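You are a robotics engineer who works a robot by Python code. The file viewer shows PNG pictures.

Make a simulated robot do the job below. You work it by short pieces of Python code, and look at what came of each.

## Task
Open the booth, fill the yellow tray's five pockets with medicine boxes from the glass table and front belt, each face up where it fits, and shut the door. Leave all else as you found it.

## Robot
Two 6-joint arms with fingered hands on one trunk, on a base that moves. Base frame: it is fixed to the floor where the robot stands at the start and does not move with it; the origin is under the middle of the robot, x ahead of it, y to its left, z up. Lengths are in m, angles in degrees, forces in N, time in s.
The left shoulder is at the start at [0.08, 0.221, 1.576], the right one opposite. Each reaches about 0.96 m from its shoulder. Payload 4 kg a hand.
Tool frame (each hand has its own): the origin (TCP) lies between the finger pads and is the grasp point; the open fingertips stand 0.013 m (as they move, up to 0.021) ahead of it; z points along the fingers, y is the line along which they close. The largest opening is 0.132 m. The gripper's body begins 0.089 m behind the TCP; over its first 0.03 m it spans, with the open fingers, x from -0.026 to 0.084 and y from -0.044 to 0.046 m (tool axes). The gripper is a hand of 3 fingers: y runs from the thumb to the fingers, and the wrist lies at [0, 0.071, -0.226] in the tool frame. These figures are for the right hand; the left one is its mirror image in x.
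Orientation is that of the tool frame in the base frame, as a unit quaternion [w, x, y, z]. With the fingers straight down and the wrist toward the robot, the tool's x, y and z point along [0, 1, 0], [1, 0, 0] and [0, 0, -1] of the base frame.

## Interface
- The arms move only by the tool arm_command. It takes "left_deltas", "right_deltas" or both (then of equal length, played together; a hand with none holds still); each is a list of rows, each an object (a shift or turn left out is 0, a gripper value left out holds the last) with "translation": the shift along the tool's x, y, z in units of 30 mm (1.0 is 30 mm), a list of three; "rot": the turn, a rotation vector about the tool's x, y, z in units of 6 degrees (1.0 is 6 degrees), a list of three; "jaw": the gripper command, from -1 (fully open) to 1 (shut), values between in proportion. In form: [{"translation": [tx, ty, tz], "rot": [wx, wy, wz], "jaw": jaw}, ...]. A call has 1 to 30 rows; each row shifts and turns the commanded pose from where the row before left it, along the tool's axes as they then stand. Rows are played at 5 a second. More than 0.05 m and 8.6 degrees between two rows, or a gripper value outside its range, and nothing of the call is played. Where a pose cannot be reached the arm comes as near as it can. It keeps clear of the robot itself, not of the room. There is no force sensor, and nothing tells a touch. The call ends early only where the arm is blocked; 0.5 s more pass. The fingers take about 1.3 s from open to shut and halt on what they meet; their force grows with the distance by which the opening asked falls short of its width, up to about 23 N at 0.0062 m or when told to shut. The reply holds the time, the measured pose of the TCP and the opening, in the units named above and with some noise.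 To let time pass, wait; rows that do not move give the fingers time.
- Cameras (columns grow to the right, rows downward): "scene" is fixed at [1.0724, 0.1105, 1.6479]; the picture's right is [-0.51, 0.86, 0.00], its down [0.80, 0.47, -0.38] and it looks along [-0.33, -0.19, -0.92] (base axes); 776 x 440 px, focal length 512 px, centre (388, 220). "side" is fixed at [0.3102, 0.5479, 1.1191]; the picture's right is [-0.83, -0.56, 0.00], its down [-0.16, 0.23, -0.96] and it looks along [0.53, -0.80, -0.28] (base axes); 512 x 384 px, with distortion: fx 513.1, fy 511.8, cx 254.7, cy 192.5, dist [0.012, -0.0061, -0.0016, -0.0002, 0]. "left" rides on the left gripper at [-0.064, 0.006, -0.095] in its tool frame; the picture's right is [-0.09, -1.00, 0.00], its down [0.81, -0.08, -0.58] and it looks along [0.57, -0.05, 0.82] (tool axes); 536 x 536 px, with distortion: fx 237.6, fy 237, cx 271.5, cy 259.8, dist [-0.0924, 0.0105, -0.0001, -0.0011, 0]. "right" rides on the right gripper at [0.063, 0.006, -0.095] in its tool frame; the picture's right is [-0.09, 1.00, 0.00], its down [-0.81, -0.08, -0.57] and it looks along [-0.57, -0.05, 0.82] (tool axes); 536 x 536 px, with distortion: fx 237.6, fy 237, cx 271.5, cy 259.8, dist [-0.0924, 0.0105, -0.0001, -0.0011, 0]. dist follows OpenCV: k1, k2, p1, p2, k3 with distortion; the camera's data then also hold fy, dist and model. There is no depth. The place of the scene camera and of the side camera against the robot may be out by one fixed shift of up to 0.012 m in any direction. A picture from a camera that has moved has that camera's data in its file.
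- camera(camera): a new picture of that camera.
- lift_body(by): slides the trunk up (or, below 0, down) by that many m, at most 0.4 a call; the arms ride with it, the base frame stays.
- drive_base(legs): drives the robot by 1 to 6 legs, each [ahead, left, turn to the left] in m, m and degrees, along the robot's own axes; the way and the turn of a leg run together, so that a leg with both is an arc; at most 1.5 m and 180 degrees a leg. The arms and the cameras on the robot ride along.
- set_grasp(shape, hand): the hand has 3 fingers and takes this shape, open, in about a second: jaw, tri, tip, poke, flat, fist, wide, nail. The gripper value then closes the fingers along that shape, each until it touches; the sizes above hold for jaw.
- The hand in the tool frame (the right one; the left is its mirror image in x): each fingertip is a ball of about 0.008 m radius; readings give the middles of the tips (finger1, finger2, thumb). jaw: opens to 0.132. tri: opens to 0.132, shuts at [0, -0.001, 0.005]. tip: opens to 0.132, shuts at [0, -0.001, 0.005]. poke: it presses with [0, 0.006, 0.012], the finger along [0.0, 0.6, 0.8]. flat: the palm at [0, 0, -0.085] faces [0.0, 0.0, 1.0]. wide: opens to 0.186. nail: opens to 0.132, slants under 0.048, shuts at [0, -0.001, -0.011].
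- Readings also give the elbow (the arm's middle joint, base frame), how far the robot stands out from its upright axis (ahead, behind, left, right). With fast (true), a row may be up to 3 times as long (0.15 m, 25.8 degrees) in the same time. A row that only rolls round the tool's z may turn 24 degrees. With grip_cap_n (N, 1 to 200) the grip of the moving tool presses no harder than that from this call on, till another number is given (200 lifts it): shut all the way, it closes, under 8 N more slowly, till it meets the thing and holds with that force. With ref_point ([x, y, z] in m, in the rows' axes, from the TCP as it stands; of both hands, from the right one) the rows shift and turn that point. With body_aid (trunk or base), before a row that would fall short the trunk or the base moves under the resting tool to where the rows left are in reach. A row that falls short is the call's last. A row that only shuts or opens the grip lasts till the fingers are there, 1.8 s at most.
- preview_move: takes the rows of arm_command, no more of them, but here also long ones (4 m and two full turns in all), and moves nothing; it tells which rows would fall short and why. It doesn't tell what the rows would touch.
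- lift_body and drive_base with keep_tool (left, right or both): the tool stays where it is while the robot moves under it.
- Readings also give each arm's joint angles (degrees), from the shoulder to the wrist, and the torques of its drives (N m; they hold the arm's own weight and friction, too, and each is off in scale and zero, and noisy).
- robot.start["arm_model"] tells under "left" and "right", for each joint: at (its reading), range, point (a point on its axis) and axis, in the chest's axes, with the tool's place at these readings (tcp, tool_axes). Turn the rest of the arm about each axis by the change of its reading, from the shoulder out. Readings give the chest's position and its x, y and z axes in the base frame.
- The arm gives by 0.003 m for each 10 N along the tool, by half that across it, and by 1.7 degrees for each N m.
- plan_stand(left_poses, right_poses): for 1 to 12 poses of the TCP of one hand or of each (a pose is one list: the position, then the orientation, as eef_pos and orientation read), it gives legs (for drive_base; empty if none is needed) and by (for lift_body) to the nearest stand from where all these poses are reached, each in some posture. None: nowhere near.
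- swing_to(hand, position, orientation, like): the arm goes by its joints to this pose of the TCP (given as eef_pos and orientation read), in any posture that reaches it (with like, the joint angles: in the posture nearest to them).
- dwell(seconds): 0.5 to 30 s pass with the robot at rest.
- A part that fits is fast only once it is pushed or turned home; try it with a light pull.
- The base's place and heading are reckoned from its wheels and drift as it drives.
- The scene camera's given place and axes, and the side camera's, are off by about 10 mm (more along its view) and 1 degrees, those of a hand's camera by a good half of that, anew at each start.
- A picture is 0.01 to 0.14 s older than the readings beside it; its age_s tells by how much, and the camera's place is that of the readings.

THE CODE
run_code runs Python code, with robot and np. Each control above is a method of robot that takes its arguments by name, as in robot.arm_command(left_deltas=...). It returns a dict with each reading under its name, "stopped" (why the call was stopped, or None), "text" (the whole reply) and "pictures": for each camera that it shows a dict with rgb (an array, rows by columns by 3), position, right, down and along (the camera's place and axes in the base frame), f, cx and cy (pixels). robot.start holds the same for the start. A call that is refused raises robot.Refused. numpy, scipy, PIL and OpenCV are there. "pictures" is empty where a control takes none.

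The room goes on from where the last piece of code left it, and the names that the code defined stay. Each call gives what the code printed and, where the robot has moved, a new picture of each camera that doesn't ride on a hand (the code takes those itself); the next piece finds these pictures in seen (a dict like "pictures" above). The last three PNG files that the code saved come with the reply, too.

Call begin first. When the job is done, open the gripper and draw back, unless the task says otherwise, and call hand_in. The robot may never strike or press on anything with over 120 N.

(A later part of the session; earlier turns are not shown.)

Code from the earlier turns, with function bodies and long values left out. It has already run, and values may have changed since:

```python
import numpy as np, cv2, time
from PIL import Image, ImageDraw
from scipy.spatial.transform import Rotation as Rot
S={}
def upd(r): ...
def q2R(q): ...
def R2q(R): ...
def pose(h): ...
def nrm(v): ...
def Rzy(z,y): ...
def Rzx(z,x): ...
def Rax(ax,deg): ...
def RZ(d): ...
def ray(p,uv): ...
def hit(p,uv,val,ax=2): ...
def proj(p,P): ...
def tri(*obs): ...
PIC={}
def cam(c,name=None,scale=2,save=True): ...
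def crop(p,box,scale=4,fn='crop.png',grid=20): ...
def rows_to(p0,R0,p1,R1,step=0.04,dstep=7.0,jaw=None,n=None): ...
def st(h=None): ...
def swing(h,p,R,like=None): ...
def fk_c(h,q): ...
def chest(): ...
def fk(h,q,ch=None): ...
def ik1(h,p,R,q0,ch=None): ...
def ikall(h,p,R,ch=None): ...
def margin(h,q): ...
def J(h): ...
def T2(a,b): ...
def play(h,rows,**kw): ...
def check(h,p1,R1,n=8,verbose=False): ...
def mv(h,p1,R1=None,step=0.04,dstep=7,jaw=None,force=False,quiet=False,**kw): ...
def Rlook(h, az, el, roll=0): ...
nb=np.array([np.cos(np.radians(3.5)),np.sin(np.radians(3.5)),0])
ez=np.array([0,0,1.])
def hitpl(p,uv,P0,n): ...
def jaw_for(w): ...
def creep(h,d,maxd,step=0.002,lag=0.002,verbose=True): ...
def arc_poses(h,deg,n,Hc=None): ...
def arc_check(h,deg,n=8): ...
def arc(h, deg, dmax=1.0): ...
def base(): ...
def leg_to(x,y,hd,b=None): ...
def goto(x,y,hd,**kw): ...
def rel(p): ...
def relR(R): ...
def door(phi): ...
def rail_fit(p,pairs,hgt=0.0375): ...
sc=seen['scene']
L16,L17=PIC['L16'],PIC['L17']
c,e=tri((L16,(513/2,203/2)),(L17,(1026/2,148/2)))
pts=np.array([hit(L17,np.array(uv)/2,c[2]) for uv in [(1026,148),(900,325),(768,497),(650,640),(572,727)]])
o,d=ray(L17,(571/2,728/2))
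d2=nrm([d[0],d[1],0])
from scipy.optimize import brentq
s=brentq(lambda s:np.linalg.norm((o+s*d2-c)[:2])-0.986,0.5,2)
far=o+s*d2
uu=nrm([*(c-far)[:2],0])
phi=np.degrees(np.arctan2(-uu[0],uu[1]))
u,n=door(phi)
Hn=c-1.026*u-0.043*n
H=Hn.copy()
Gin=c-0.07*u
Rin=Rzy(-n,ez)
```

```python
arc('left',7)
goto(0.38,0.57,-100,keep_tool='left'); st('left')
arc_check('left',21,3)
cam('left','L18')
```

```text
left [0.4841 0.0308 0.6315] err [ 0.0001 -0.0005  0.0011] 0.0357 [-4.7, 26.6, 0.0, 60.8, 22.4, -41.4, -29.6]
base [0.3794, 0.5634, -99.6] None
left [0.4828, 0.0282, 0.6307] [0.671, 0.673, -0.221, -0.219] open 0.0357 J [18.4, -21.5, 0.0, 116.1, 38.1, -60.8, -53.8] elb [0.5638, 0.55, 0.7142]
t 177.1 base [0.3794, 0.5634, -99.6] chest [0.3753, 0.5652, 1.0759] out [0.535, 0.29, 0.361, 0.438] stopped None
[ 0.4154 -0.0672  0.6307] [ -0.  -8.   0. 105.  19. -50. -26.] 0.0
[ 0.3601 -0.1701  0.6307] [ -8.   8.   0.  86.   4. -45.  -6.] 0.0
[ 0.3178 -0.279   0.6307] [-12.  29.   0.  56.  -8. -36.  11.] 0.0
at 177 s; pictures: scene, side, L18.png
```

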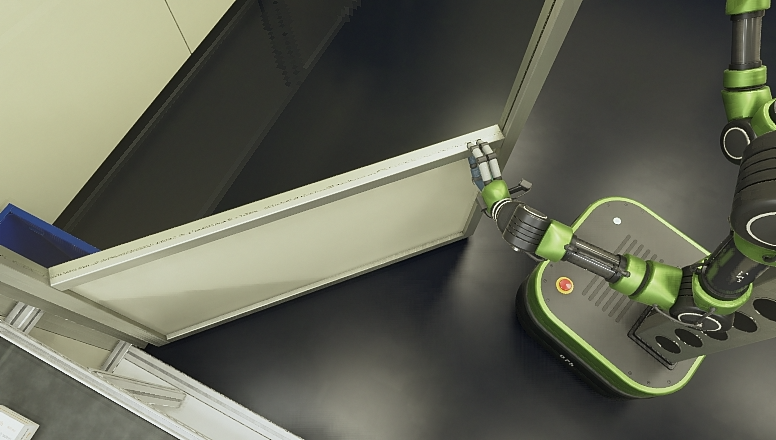

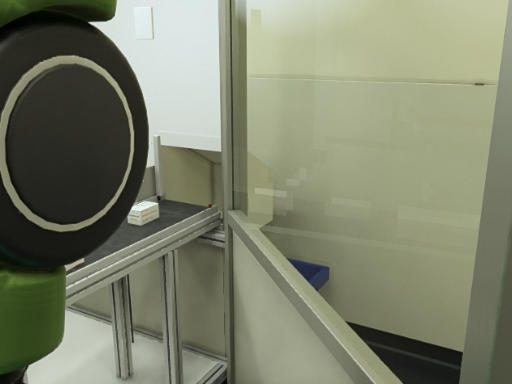

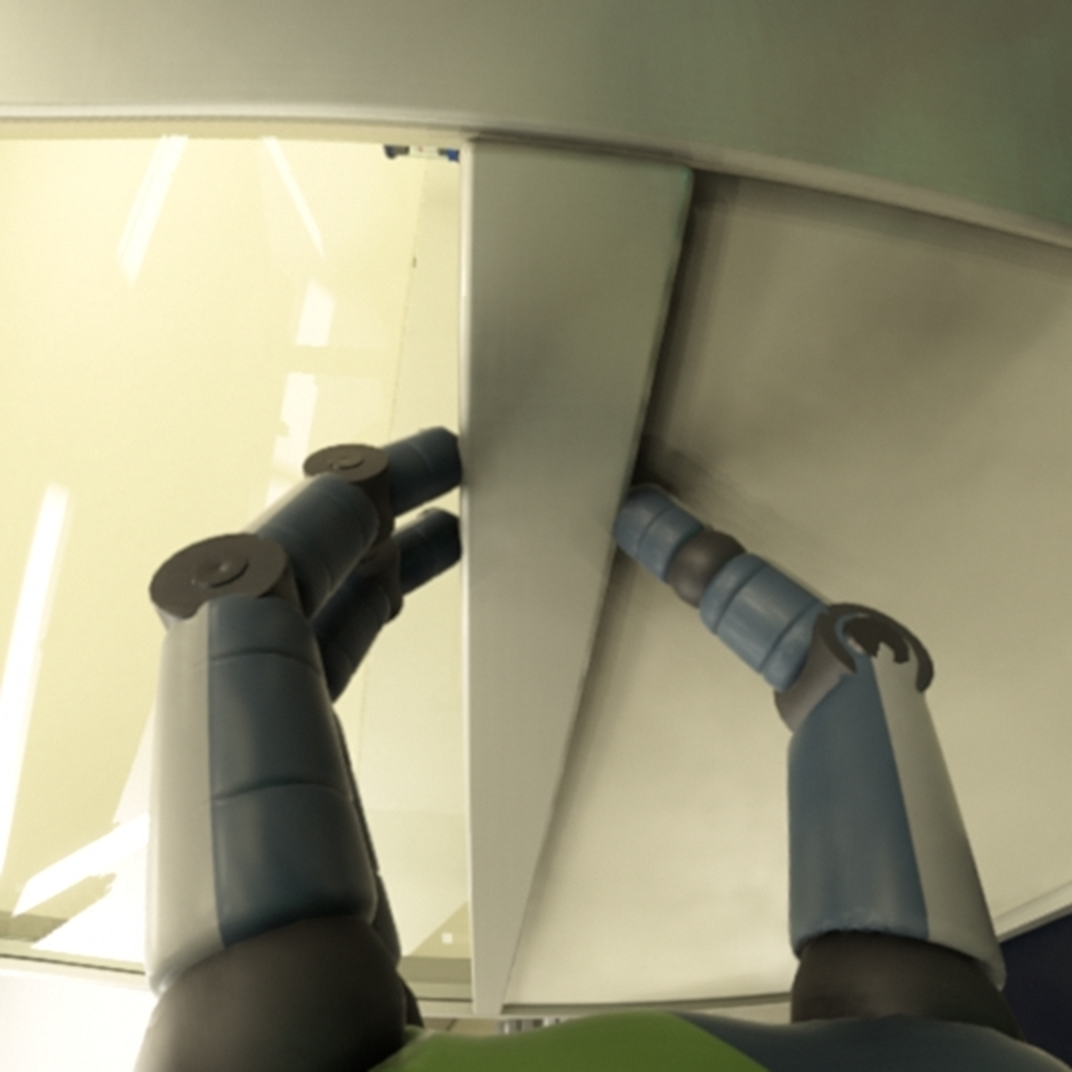

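```python
arc('left',22)
goto(0.2,0.24,-96,keep_tool='left'); st('left')
arc_check('left',22,3)
cam('left','L18')
```

```text
left [ 0.3126 -0.2945  0.6316] err [-0.0002  0.0004  0.0009] 0.0359 [-12.2, 31.8, 0.0, 52.2, -10.3, -34.6, 13.3]
base [0.1939, 0.2354, -95.6] None
left [0.3145, -0.3034, 0.6305] [0.702, 0.702, -0.087, -0.079] open 0.0359 J [-4.7, -25.1, 0.0, 118.4, 3.3, -43.3, -5.0] elb [0.4275, 0.2552, 0.7205]
t 192.5 base [0.1939, 0.2354, -95.6] chest [0.1911, 0.2332, 1.0758] out [0.541, 0.29, 0.297, 0.439] stopped None
[ 0.2879 -0.4223  0.6305] [-10.  -5.   0. 102. -10. -48.  13.] 0.0
[ 0.2766 -0.5437  0.6305] [-11.  14.   0.  78. -19. -46.  25.] 0.0
[ 0.281  -0.6654  0.6305] [-10.  42.   0.  34. -35. -34.  45.] 0.0
at 193 s; pictures: scene, side, L18.png
```

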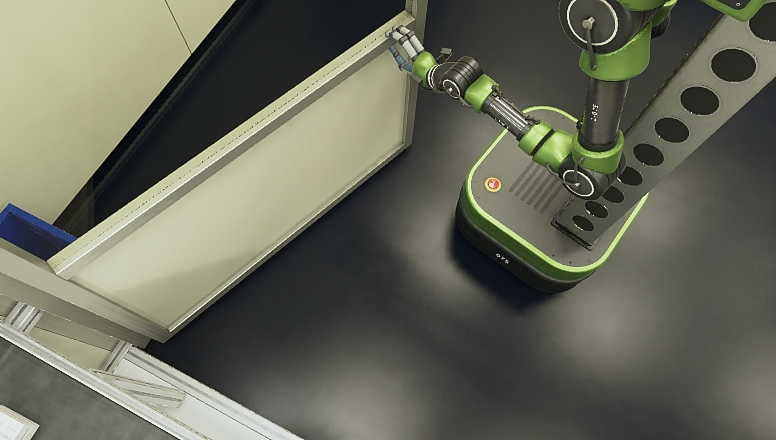

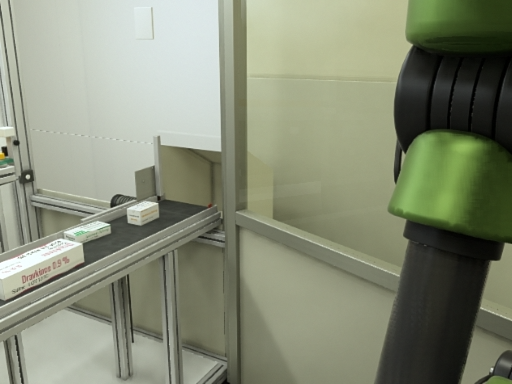

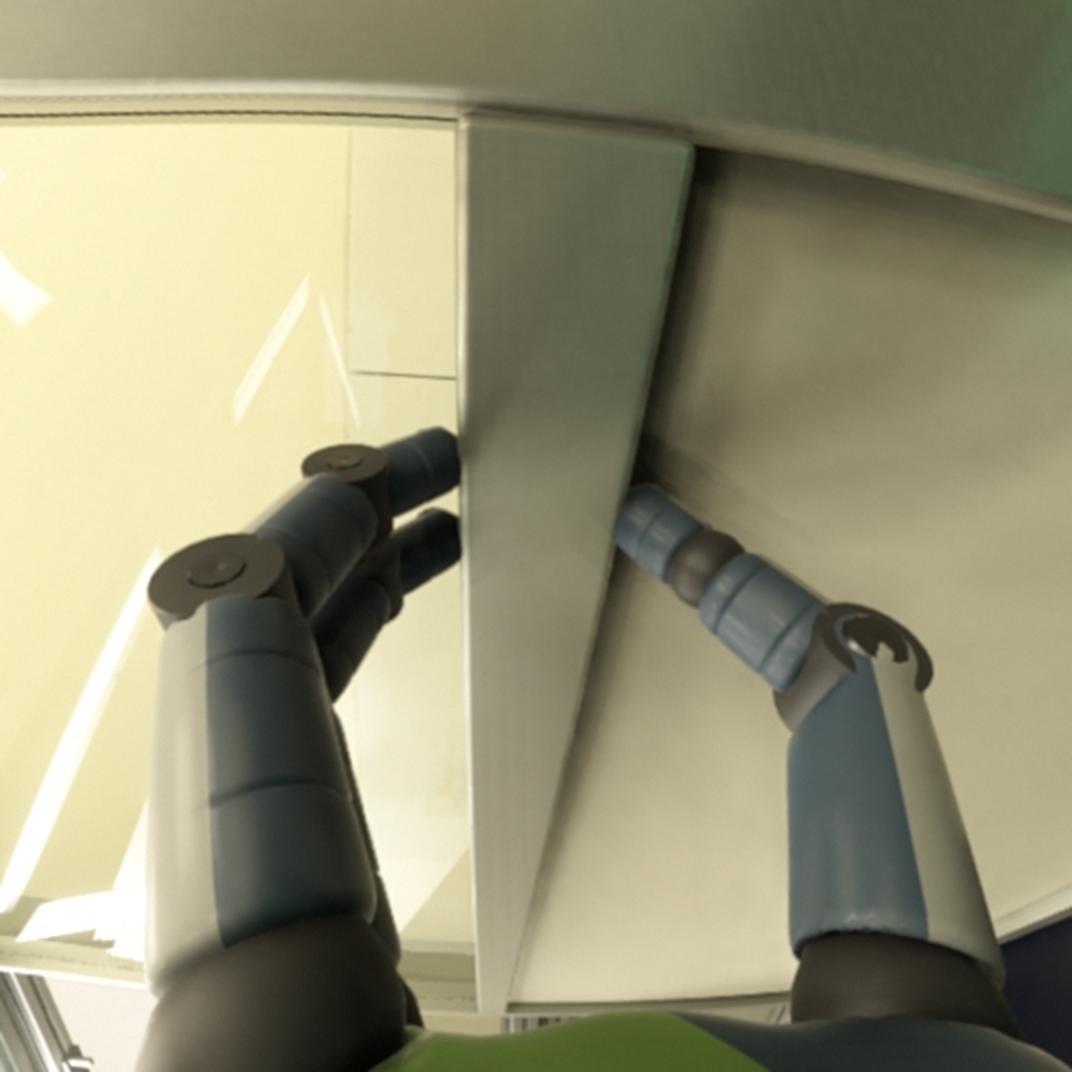

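```python
for d in (8,4,3,3):
    p,R=pose('left'); tgt=H+RZ(d)@(p-H)
    arc('left',d); upd(robot.dwell(seconds=0.5))
    if np.linalg.norm(pose('left')[0]-tgt)>0.006: print('lag!'); break
Gp2,GR2=pose('left'); print(Gp2,base())
play('left',[{'jaw':jaw_for(0.07)}],grip_cap_n=200)
play('left',[{'translation':[0,0,-0.7]}]*3+[{'translation':[0,0,-1.3]}]*6)
st()
```

```text
left [ 0.2868 -0.4328  0.63  ] err [ 0.0006  0.0005 -0.0005] 0.0359 [-10.7, -4.4, 0.0, 101.2, -11.4, -47.8, 14.2]
left [ 0.2786 -0.499   0.6307] err [-0.0008 -0.      0.0007] 0.0359 [-11.3, 6.1, 0.0, 89.4, -16.3, -47.6, 20.7]
left [ 0.2766 -0.5476  0.6305] err [ 0.0004  0.0015 -0.0002] 0.0359 [-11.1, 14.4, 0.0, 78.4, -19.8, -45.8, 25.3]
left [ 0.2761 -0.5984  0.6301] err [-0.0006 -0.0005 -0.0004] 0.0359 [-10.7, 23.5, 0.0, 65.3, -23.6, -42.9, 30.7]
[ 0.2761 -0.5984  0.6301] [  0.194    0.2355 -95.6   ]
left [0.2534, -0.3029, 0.6307] [0.707, 0.706, 0.022, 0.03] open 0.0706 J [-33.5, -17.3, 0.0, 112.8, -37.4, -60.5, 51.4] elb [0.4512, 0.1886, 0.7073]
right [-0.1578, -0.2658, 0.9497] [0.587, 0.409, -0.452, 0.533] open 0.1847 J [33.4, -7.2, 0.0, 137.7, 88.5, -70.6, 29.5] elb [-0.0266, 0.1775, 0.7008]
t 206.4 base [0.194, 0.2355, -95.6] chest [0.1926, 0.2311, 1.0752] out [0.547, 0.29, 0.332, 0.438] stopped None
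at 206 s; pictures: scene, side
```

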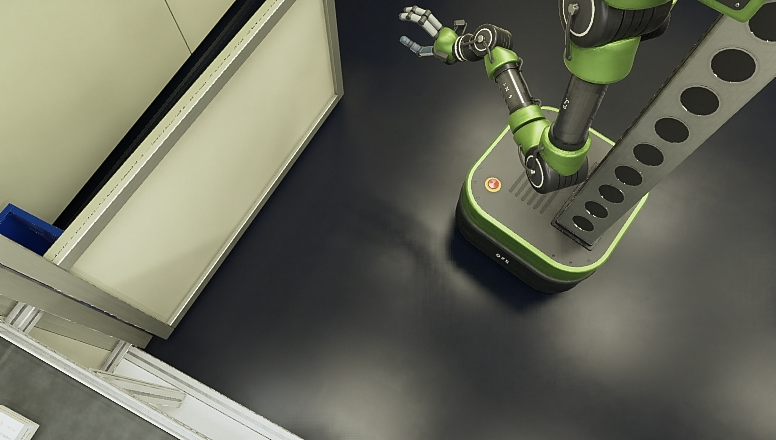

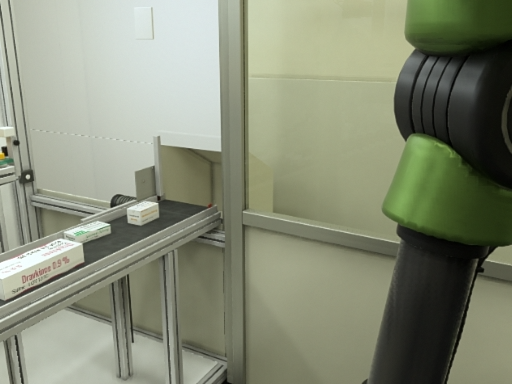

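```python
upd(robot.lift_body(by=0.3))
goto(0.3,0.15,4)
mv('left',rel([0.58,0.2,1.15]),relR(Rzy([1,0,-0.1],ez)))
mv('left',rel([0.58,0.25,1.2]),relR(Rlook('left',0,-35)))
st()
cam('left','L19');cam('right','R19')
```

```text
base [0.3032, 0.1492, 4.0] None
left at [0.8682 0.3899 1.1482] err [ 0.0004  0.0007 -0.0018] ang 0.3 open 0.0706 J [-3.2, 0.2, 0.0, 140.8, -2.3, -96.9, 2.3]
left at [0.8641 0.4372 1.2025] err [-0.0002 -0.0018  0.0025] ang 0.3 open 0.0706 J [20.6, -3.6, 0.0, 136.0, 69.0, -68.5, 46.2]
left [0.8641, 0.4372, 1.2025] [0.708, -0.024, 0.705, 0.026] open 0.0706 J [20.6, -3.6, 0.0, 136.0, 69.0, -68.5, 46.2] elb [0.3775, 0.3779, 0.9961]
right [0.8486, -0.1202, 1.2503] [-0.025, 0.609, 0.019, 0.792] open 0.1847 J [33.4, -7.3, 0.0, 137.8, 88.6, -70.6, 29.4] elb [0.3864, -0.0685, 0.9992]
t 221.3 base [0.3032, 0.1492, 4.0] chest [0.3023, 0.1468, 1.3758] out [0.598, 0.29, 0.391, 0.438] stopped None
at 221 s; pictures: scene, side, L19.png, R19.png
```

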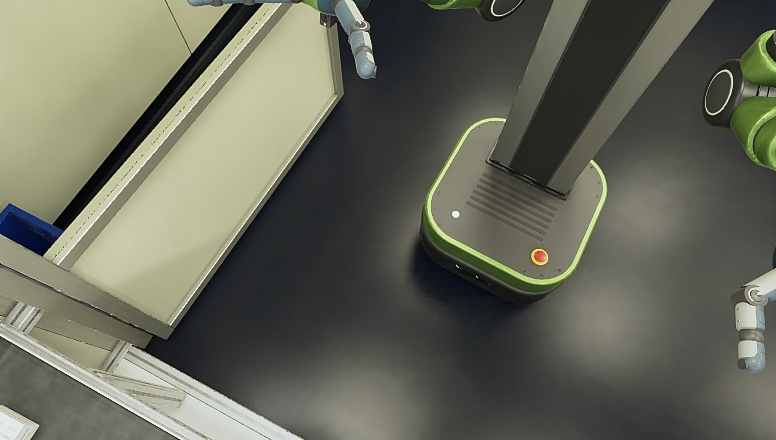

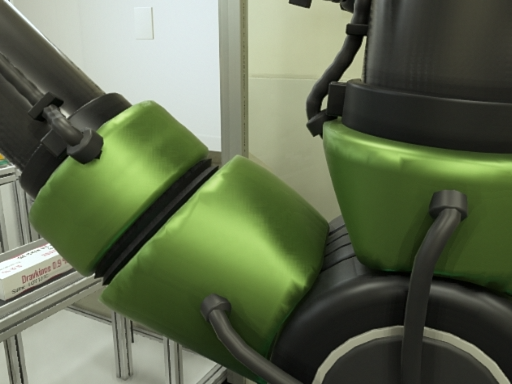

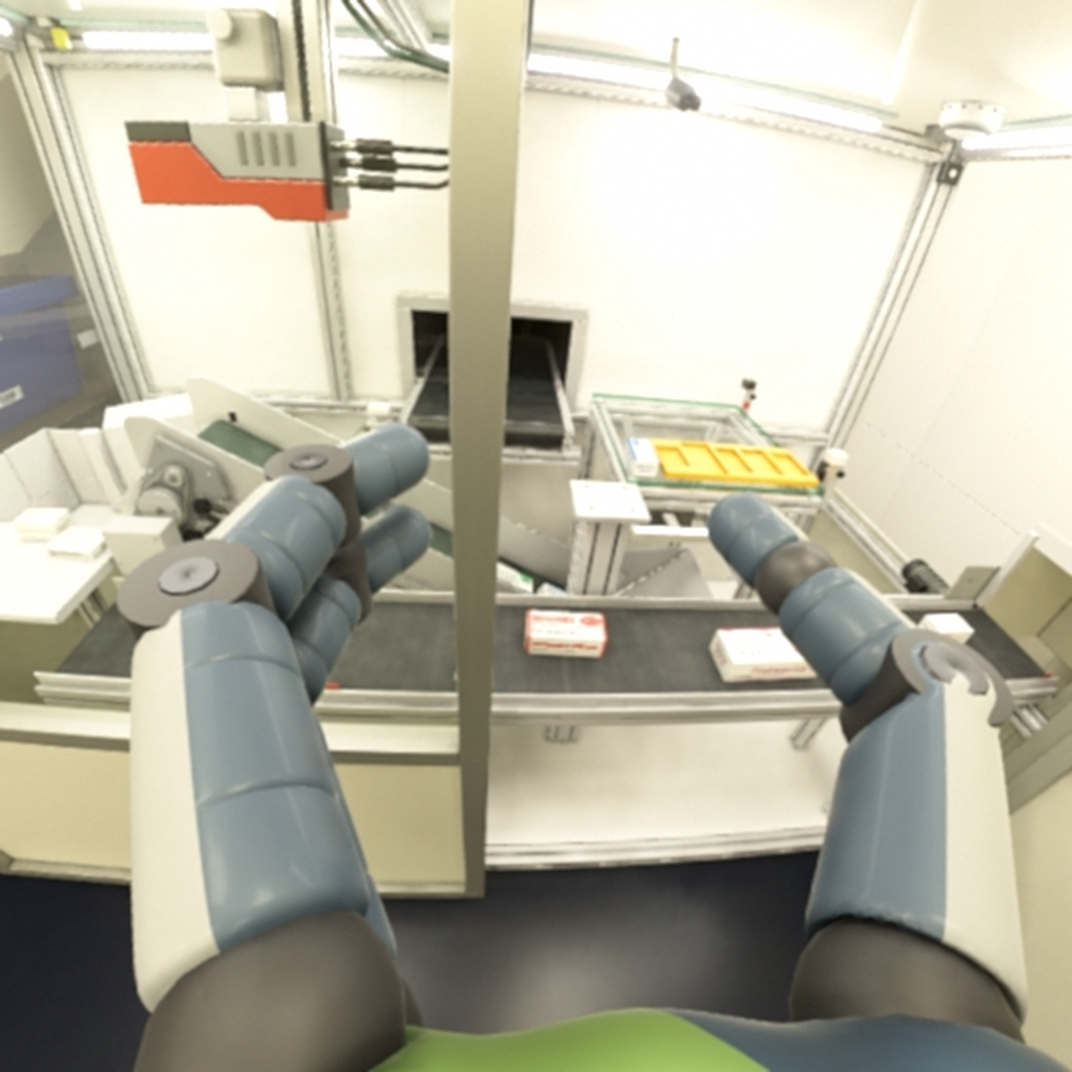

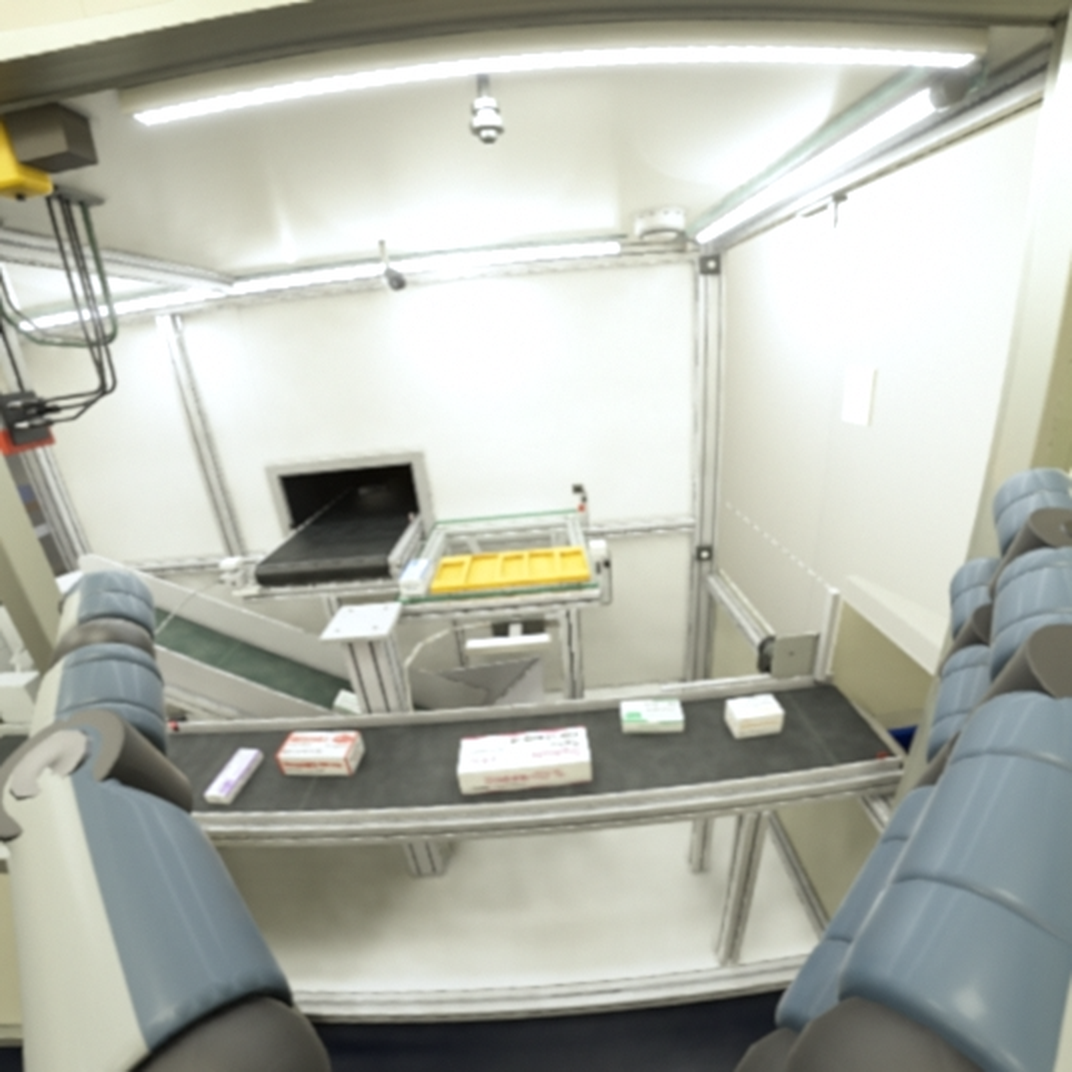

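```python
A,B=PIC['L19'],PIC['R19']
def T2(a,b,A=A,B=B): return tri((A,(a[0]/2,a[1]/2)),(B,(b[0]/2,b[1]/2)))
print('tray BL',T2((655,441),(443,558)),'FR',T2((818,483),(590,576)))
print('glass BL',T2((592,395),(437,520)),'BR',T2((743,404),(580,510)))
print('plate FL',T2((575,515),(320,637)),'FR',T2((649,516),(385,633)),'BL',T2((570,480),(342,605)))
print('red',T2((566,624),(322,743)))
print('small',T2((946,621),(754,706)))
print('sprinkler',T2((683,95),(395,280)))
print('corner',T2((950,172),(709,264)))
print('red sensor',T2((1048,675),(882,755)))
print('left door foot',hit(A,(484/2,897/2),0),hit(A,(300/2,893/2),0))
print('floor rail',hit(A,(490/2,870/2),0),hit(A,(815/2,852/2),0),hit(B,(320/2,1023/2),0),hit(B,(780/2,992/2),0))
print('leg',hit(B,(728/2,962/2),0.0),hit(B,(425/2,872/2),0))
```

```text
tray BL (array([1.7122, 0.2233, 0.8486]), [0.0015, 0.0015]) FR (array([ 1.6304, -0.1145,  0.8333]), [0.0026, 0.0026])
glass BL (array([2.058 , 0.3482, 0.8161]), [0.0058, 0.0058]) BR (array([ 2.0855, -0.0869,  0.8241]), [0.0051, 0.0051])
plate FL (array([1.4353, 0.3891, 0.8209]), [0.0022, 0.0022]) FR (array([1.4474, 0.2626, 0.8241]), [0.0011, 0.0011]) BL (array([1.5481, 0.4003, 0.8235]), [0.0027, 0.0027])
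red (array([1.3394, 0.3819, 0.6559]), [0.0006, 0.0006])
small (array([ 1.4447, -0.4063,  0.6483]), [0.0069, 0.0069])
sprinkler (array([1.8561, 0.2781, 1.4671]), [0.001, 0.001])
corner (array([ 2.2153, -0.491 ,  1.4799]), [0.0006, 0.0006])
red sensor (array([ 1.335, -0.589,  0.628]), [0.0069, 0.0069])
left door foot [1.0973 0.4767 0.    ] [1.0513 0.8781 0.    ]
floor rail [1.1538 0.4716 0.    ] [ 1.2493 -0.3424  0.    ] [1.1524 0.5043 0.    ] [ 1.2561 -0.4814  0.    ]
leg [ 1.3176 -0.3846  0.    ] [1.5127 0.3724 0.    ]
at 221 s; pictures: none, as the robot has not moved
```

```python
mv('left',rel([0.58,0.15,1.2]),relR(Rlook('left',0,-45)))
mv('right',rel([0.58,-0.2,1.2]),relR(Rlook('right',0,-45)))
upd(robot.set_grasp(shape='wide',hand='left'))
goto(0.35,-0.05,6.5)
st()
goto(0.75,-0.005,6.5)
st()
cam('left','L20');cam('right','R20')
```

```text
left at [0.8712 0.3406 1.1988] err [-0.0001  0.0013 -0.0012] ang 0.3 open 0.0706 J [1.3, -1.1, 0.0, 141.4, 45.3, -68.2, 69.1]
right at [ 0.8961 -0.0113  1.1998] err [ 0.0004 -0.0014 -0.0002] ang 0.6 open 0.1847 J [9.2, -0.5, 0.0, 140.8, 52.3, -72.0, 65.4]
base [0.3472, -0.0551, 6.4] None
left [0.909, 0.1651, 1.1995] [0.643, -0.042, 0.764, 0.036] open 0.1853 J [1.3, -1.1, 0.0, 141.4, 45.3, -68.2, 69.1] elb [0.4365, 0.1789, 0.9997]
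right [0.9494, -0.1856, 1.2005] [-0.034, 0.765, 0.043, 0.642] open 0.1847 J [9.4, -0.3, 0.0, 140.7, 52.6, -72.2, 65.6] elb [0.4875, -0.2699, 1.0002]
t 227.9 base [0.3472, -0.0551, 6.4] chest [0.3498, -0.0546, 1.3756] out [0.585, 0.29, 0.295, 0.331] stopped None
base [0.7596, -0.0009, 6.7] None
left [1.317, 0.2174, 1.1992] [0.643, -0.044, 0.764, 0.037] open 0.1853 J [1.3, -1.1, 0.0, 141.4, 45.3, -68.2, 69.1] elb [0.8421, 0.2277, 0.9989]
right [1.3592, -0.1337, 1.1992] [-0.036, 0.765, 0.045, 0.642] open 0.1847 J [9.4, -0.3, 0.0, 140.7, 52.6, -72.2, 65.6] elb [0.8971, -0.2208, 1.0019]
t 231.4 base [0.7596, -0.0009, 6.7] chest [0.7589, -0.0054, 1.3769] out [0.585, 0.29, 0.294, 0.331] stopped None
at 231 s; pictures: scene, side, L20.png, R20.png
```

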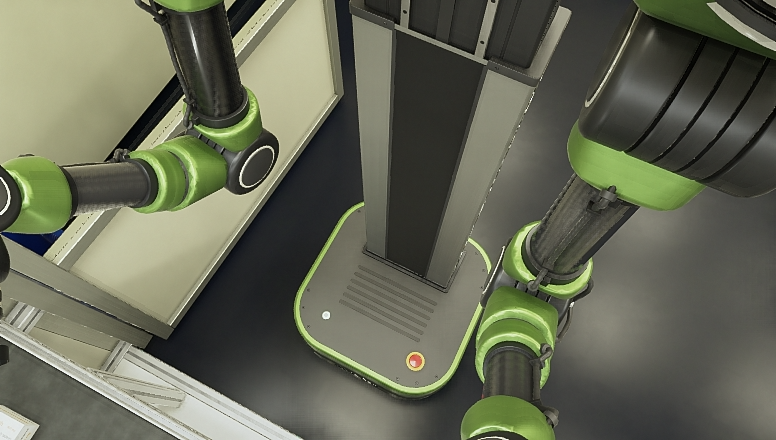

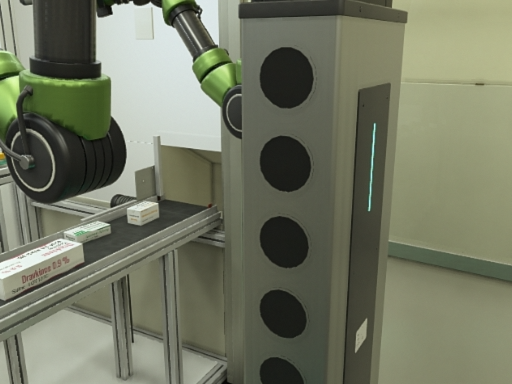

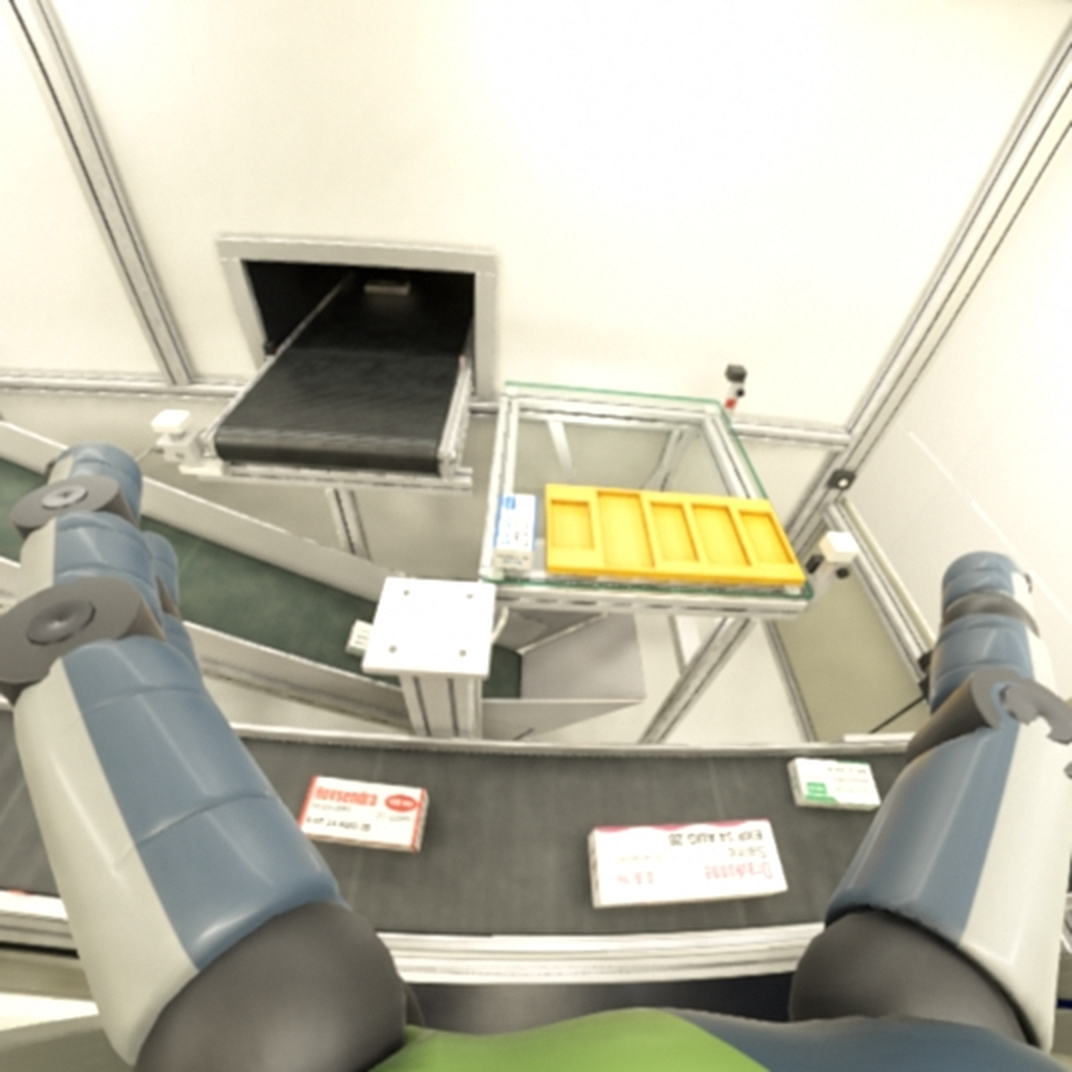

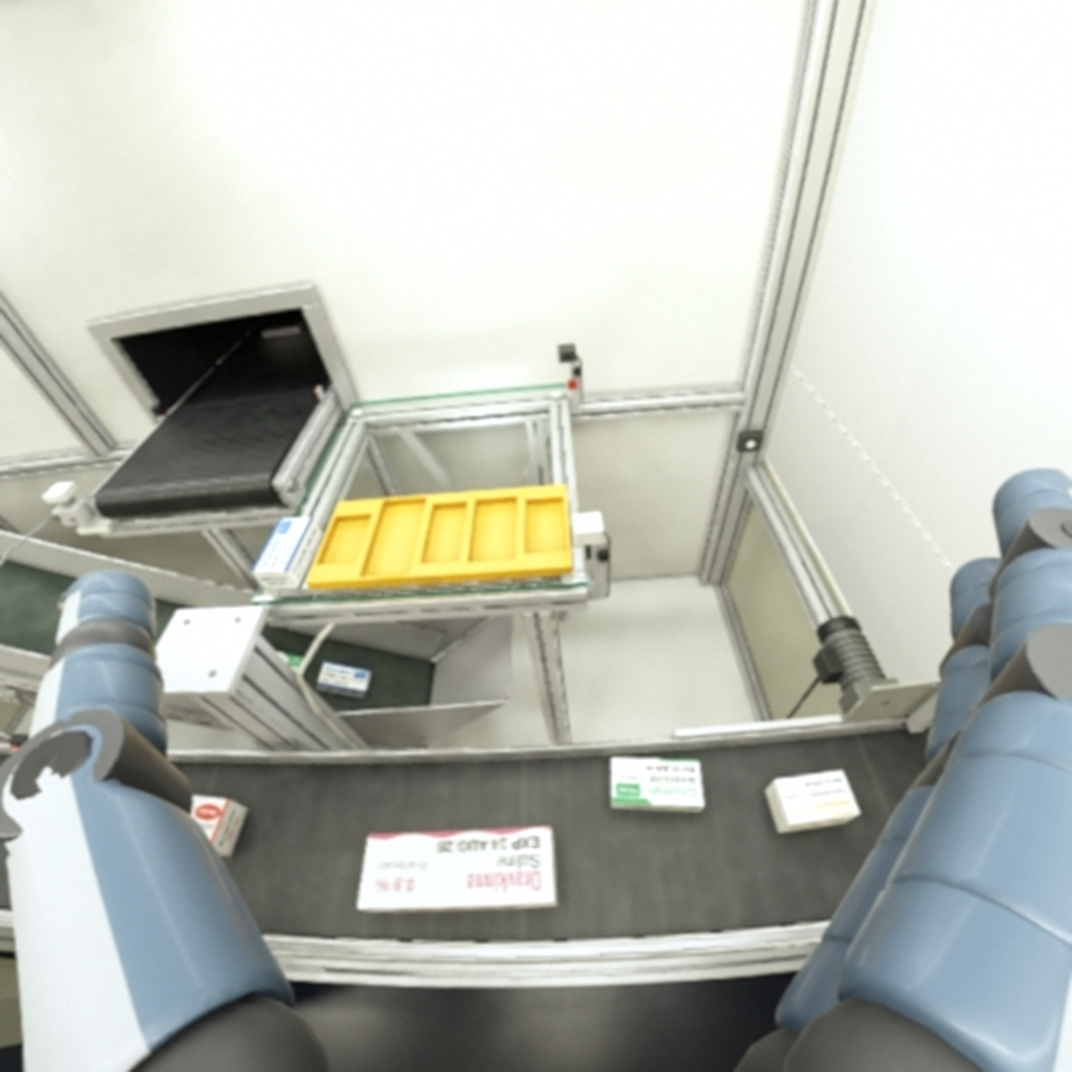

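```python
sc=seen['scene']
a=hit(sc,(143,349),0.0);b=hit(sc,(303,439),0.0); print(a,b)
a4=hit(sc,(143,349),0.05);b4=hit(sc,(303,439),0.05); print(a4,b4)
for uv,z in [((340,365),0.2),((340,375),0.03),((385,397),0.03)]:
    f=hit(sc,uv,z); print(f,(a-f)@nb,(a4-f)@nb)
A,B=PIC['L20'],PIC['R20']
def T2(a,b,A=A,B=B): return tri((A,(a[0]/2,a[1]/2)),(B,(b[0]/2,b[1]/2)))
print('tray BL',T2((545,484),(339,501)),'BR',T2((768,499),(566,485)))
print('tray FL',T2((547,566),(307,579)),'FR',T2((805,575),(573,565)))
print('big',T2((593,828),(369,833)),T2((768,820),(552,826)),T2((786,888),(556,903)),T2((596,905),(358,907)))
print('green',T2((795,758),(611,758)),T2((880,802),(705,805)))
print('plate',T2((385,577),(181,607)),T2((496,583),(267,606)),T2((489,673),(230,690)))
crop(sc,(120,280,480,440),3,'a.png')
```

```text
[ 1.2562 -0.678   0.    ] [ 1.2177 -0.0961  0.    ]
[ 1.2506 -0.6541  0.05  ] [ 1.2133 -0.0899  0.05  ]
[ 0.994  -0.0881  0.2   ] 0.22564910268579544 0.22155678407274038
[ 1.0096 -0.0956  0.03  ] 0.21051886504170475 0.2064265464286497
[0.995  0.0546 0.03  ] 0.21595255691295887 0.2118602382999038
tray BL (array([1.7442, 0.2383, 0.842 ]), [0.0003, 0.0003]) BR (array([ 1.7852, -0.0916,  0.8414]), [0.004, 0.004])
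tray FL (array([1.5952, 0.2168, 0.8465]), [0.002, 0.002]) FR (array([ 1.639 , -0.1094,  0.8443]), [0.0051, 0.0051])
big (array([1.3627, 0.1171, 0.6741]), [0.0015, 0.0015]) (array([ 1.3936, -0.0935,  0.6745]), [0.0039, 0.0039]) (array([ 1.3216, -0.1041,  0.6756]), [0.0055, 0.0055]) (array([1.2895, 0.1078, 0.6699]), [0.0011, 0.0011])
green (array([ 1.4828, -0.1587,  0.6489]), [0.005, 0.005]) (array([ 1.4342, -0.2699,  0.65  ]), [0.0063, 0.0063])
plate (array([1.56  , 0.4049, 0.8196]), [0.002, 0.002]) (array([1.5701, 0.2726, 0.8254]), [0.0014, 0.0014]) (array([1.4553, 0.2566, 0.8288]), [0.0006, 0.0006])
at 231 s; pictures: a.png
```

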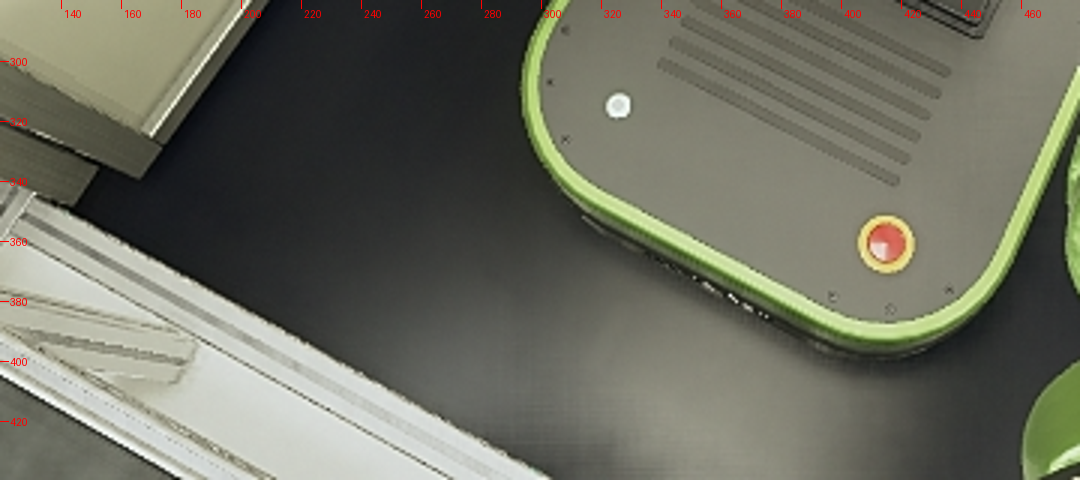

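```python
t0=S['t']; upd(robot.drive_base(legs=[[0.11,0,0]])); print(S['t']-t0); st()
sc=cam('scene',save=False)
crop(sc,(120,280,480,440),3,'a.png')
```

```text
2.1999999999999886
left [1.4271, 0.2318, 1.2004] [0.643, -0.045, 0.764, 0.038] open 0.1853 J [1.3, -1.1, 0.0, 141.4, 45.3, -68.2, 69.1] elb [0.9533, 0.2401, 1.001]
right [1.4702, -0.1187, 1.1998] [-0.036, 0.765, 0.046, 0.641] open 0.1847 J [9.4, -0.3, 0.0, 140.7, 52.6, -72.1, 65.6] elb [1.0082, -0.2068, 1.0001]
t 233.6 base [0.8662, 0.0094, 6.8] chest [0.8701, 0.0071, 1.3744] out [0.585, 0.29, 0.294, 0.332] stopped None
at 234 s; pictures: scene, side, a.png
```

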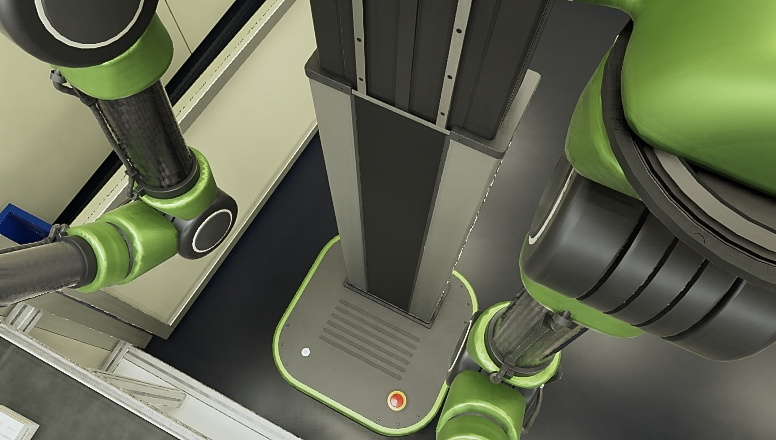

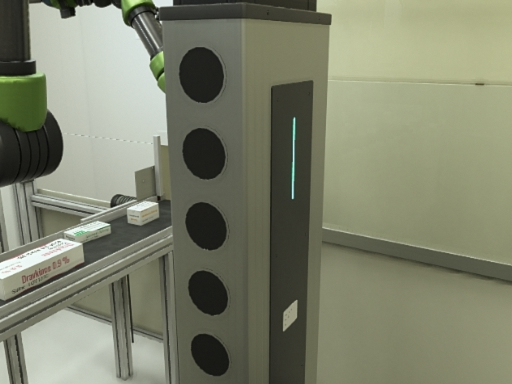

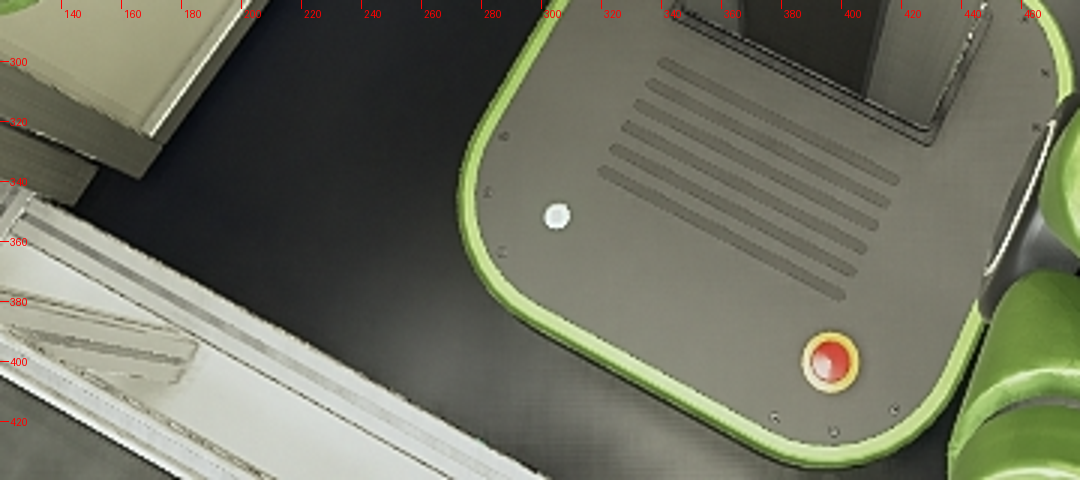

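```python
t0=S['t']; upd(robot.drive_base(legs=[[0.06,0,0]])); print(S['t']-t0); st()
B0=base().copy()
def W(p): return np.array([B0[0],B0[1],0])+RZ(B0[2])@np.array(p,float)
def Wi(P): return (np.array(P,float)-np.array([B0[0],B0[1],0]))@RZ(B0[2])
def WR(R): return RZ(B0[2])@R
for nm,P in dict(BL=[1.7442,0.2383,0.842],BR=[1.7852,-0.0916,0.8414],FL=[1.5952,0.2168,0.8465],big=[1.34,0.005,0.674],green=[1.458,-0.214,0.65],red=[1.339,0.382,0.656],small=[1.445,-0.406,0.648],plFR=[1.4553,0.2566,0.8288],plBL=[1.56,0.405,0.82],ldoor=[1.0973,0.4767,0],hinge=H).items(): print(nm,Wi(P))
CAMT={'right':np.array([0.063,0.006,-0.095]),'left':np.array([-0.064,0.006,-0.095])}
def view(h,c,az,el,roll=0):
    R=WR(Rlook(h,az,el,roll)); return W(c)-R@CAMT[h],R
for c,az,el in [([0.66,-0.1,1.1],0,-70),([0.72,-0.1,1.08],0,-80),([0.7,0.05,1.08],0,-75)]:
    P,R=view('right',c,az,el); print(Wi(P),check('right',P,R))
```

```text
3.700000000000017
left [1.4799, 0.2393, 1.1988] [0.642, -0.047, 0.764, 0.039] open 0.1853 J [1.3, -1.1, 0.0, 141.4, 45.3, -68.2, 69.1] elb [1.0049, 0.2464, 0.999]
right [1.5235, -0.1107, 1.1993] [-0.037, 0.765, 0.047, 0.641] open 0.1847 J [9.4, -0.3, 0.0, 140.7, 52.6, -72.2, 65.6] elb [1.0603, -0.1976, 1.0019]
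t 237.3 base [0.9185, 0.0133, 7.0] chest [0.9231, 0.0143, 1.3761] out [0.585, 0.29, 0.294, 0.332] stopped stopped in leg 1: the robot was blocked (the scanner: something stands in the base's way); the commanded pose is now the measured one
BL [0.847  0.1227 0.842 ]
BR [ 0.8475 -0.2097  0.8414]
FL [0.6965 0.1195 0.8465]
big [ 0.4173 -0.0596  0.674 ]
green [ 0.5078 -0.2914  0.65  ]
red [0.4623 0.3147 0.656 ]
small [ 0.4715 -0.4803  0.648 ]
plFR [0.5624 0.1761 0.8288]
plBL [0.6845 0.3106 0.82  ]
ldoor [0.2339 0.4382 0.    ]
hinge [ 0.237  -0.6174  0.    ]
[ 0.7017 -0.094   0.9939] (1.4180210831112911e-08, 10.550602696900455, np.float64(5.981662677571762), array([ -7.379 ,  11.645 ,   0.    , 102.624 ,  39.002 , -62.6144,  74.5897]))
[ 0.7426 -0.094   0.9683] (1.2404500113610022e-08, 11.441228850105205, np.float64(8.864285219364376), array([ -6.4347,  21.505 ,   0.    ,  89.2611,  38.7415, -67.8854,  78.6697]))
[0.7323 0.056  0.9707] (3.3126888769305065e-12, 11.05601947402775, np.float64(10.457657371727066), array([-23.3462,  23.459 ,   0.    ,  84.2098,  26.8804, -52.7644,  88.7328]))
at 237 s; pictures: scene, side
```

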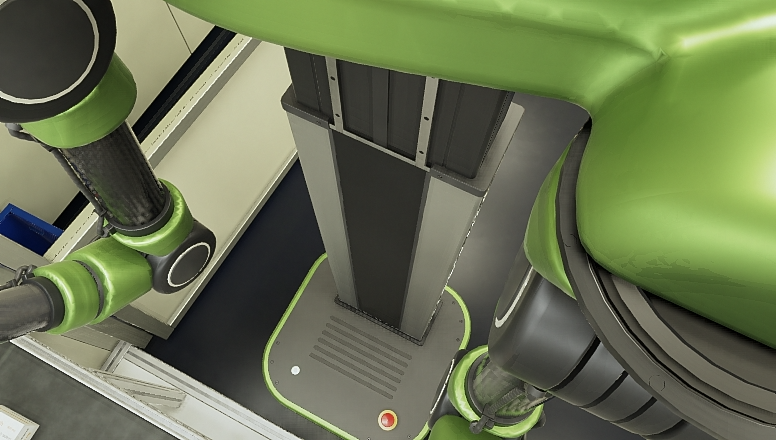

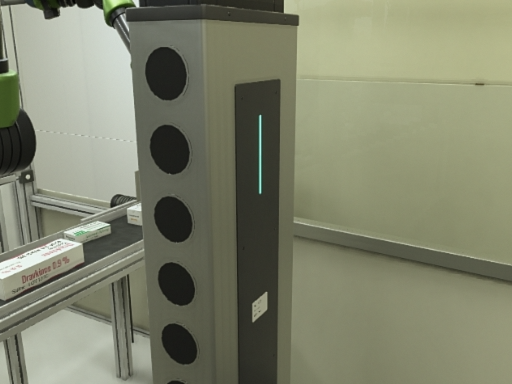

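```python
OBS={'ldoor':([0.23,0.435,0],[0.278,2,1.56]),'rdoor':([-0.85,-0.7,0],[0.34,-0.572,1.56]),'rwall':([0.2,-1,0],[1.3,-0.66,1.6]),
'roof':([0.23,-1,1.47],[1.3,2,1.6]),'belt':([0.33,-0.7,0.5],[0.565,1.1,0.625]),'plate':([0.56,0.174,0.80],[0.687,0.312,0.83]),'pcol':([0.575,0.195,0],[0.67,0.29,0.82]),
'table':([0.675,-0.25,0.78],[1.18,0.21,0.828]),'sens':([0.73,-0.30,0.75],[0.79,-0.24,0.87]),'scan':([0.45,0.42,1.15],[0.75,1.0,1.56]),'hood':([0.3,-0.7,0.6],[0.58,-0.62,0.82])}
def body_pts(h,q,ch=None,opn=0.1):
    p,R,pts=fk(h,q,ch); sg=1 if h=='right' else -1; out=[]
    def seg(a,b,r,nm,n=5):
        for s in np.linspace(0,1,n): out.append((a+(b-a)*s,r,nm))
    seg(pts[1],pts[3],0.062,'upper');seg(pts[3],pts[4],0.07,'elbow',3);seg(pts[4],pts[5],0.05,'fore');out.append((pts[5],0.07,'wrist'))
    palm=p+R@np.array([0,0,-0.125]); seg(pts[6],palm,0.047,'palm',3)
    out.append((p+R@np.array([sg*0.066,0.006,-0.102]),0.022,'cam'))
    for x in (-0.012,0.012): seg(p+R@np.array([x,max(opn/2+0.02,0.04),-0.045]),p+R@np.array([x,opn/2+0.008,0.005]),0.009,'fing',3)
    seg(p+R@np.array([0,-max(opn/2+0.025,0.045),-0.045]),p+R@np.array([0,-opn/2-0.008,0.005]),0.009,'thumb',3)
    return out
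def clear(h,q,ch=None,opn=0.1,skip=()):
    best=(9,'')
    for P,r,nm in body_pts(h,q,ch,opn):
        w=Wi(P)
        for k,(lo,hi) in OBS.items():
            if (nm,k) in skip: continue
            d=np.linalg.norm(np.maximum(np.maximum(np.array(lo)-w,w-np.array(hi)),0))-r
            if d<best[0]: best=(round(float(d),3),nm+'-'+k)
    return best
def path_check(h,p1,R1,n=8,opn=None,q0=None,start=None,ch=None,verbose=False):
    p0,R0=start or pose(h); q=J(h) if q0 is None else q0; rv=Rot.from_matrix(R0.T@R1).as_rotvec(); worst=0; mm=999; jump=0; cl=(9,'')
    opn=S[h+'_opening'] if opn is None else opn
    for s in np.linspace(0,1,n+1)[1:]:
        q2,e=ik1(h,p0+(np.array(p1)-p0)*s,R0@Rot.from_rotvec(rv*s).as_matrix(),q,ch)
        jump=max(jump,np.abs(q2-q).max()); q=q2; worst=max(worst,e); mm=min(mm,margin(h,q)); c=clear(h,q,ch,opn); cl=min(cl,c)
        if verbose: print(round(s,2),q.round(0),round(e,4),c)
    return dict(err=round(worst,4),margin=round(mm,1),jump=round(float(jump)),clear=cl,q=q.round(0))
def go(h,p1,R1=None,minclear=0.015,**kw):
    R1=pose(h)[1] if R1 is None else R1
    c=path_check(h,p1,R1)
    if c['err']>0.002 or c['clear'][0]<minclear: raise RuntimeError(str(c))
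    mv(h,p1,R1,force=True,quiet=True,**kw)
    p,R=pose(h); print(h,'W',Wi(p),'err',(p-p1).round(4),'ang',round(np.degrees(Rot.from_matrix(R.T@R1).magnitude()),1),'open',S[h+'_opening'],'J',S[h+'_joint angles'],c['clear'])
def shot(h,name,n=3,scale=2,save=True):
    upd(robot.dwell(seconds=0.5))
    ims=[robot.camera(camera=h)['pictures'][h] for i in range(n)]
    p=dict(ims[-1]); p['rgb']=np.mean([i['rgb'].astype(float) for i in ims],0).round().astype(np.uint8)
    p['tcp'],p['R']=pose(h); p['tips']=np.array(S[h+'_fingertips']); p['hand']=h; p['J']=J(h)
    PIC[name]=p
    if save: Image.fromarray(p['rgb']).resize((int(536*scale),int(536*scale)),Image.LANCZOS).save(name+'.png')
    return p
print(clear('left',J('left')),clear('right',J('right')))
go('left',W([0.52,0.27,1.1]),WR(Rlook('left',0,-75)))
go('right',*view('right',[0.70,-0.1,1.07],0,-80))
shot('right','T1'); shot('left','B1')
```

```text
(0.114, 'upper-roof') (0.115, 'upper-roof')
left W [0.5202 0.2676 1.0998] err [ 0.0005 -0.0024 -0.0002] ang 0.4 open 0.1853 J [24.5, 1.3, 0.0, 140.2, 58.3, -102.6, 81.0] (0.03, 'fing-scan')
right W [ 0.7222 -0.0945  0.9599] err [-0.0004 -0.0006  0.0016] ang 0.1 open 0.1847 J [-6.8, 17.6, 0.0, 93.8, 38.3, -67.8, 79.2] (0.081, 'fing-sens')
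at 242 s; pictures: scene, side, T1.png, B1.png
```

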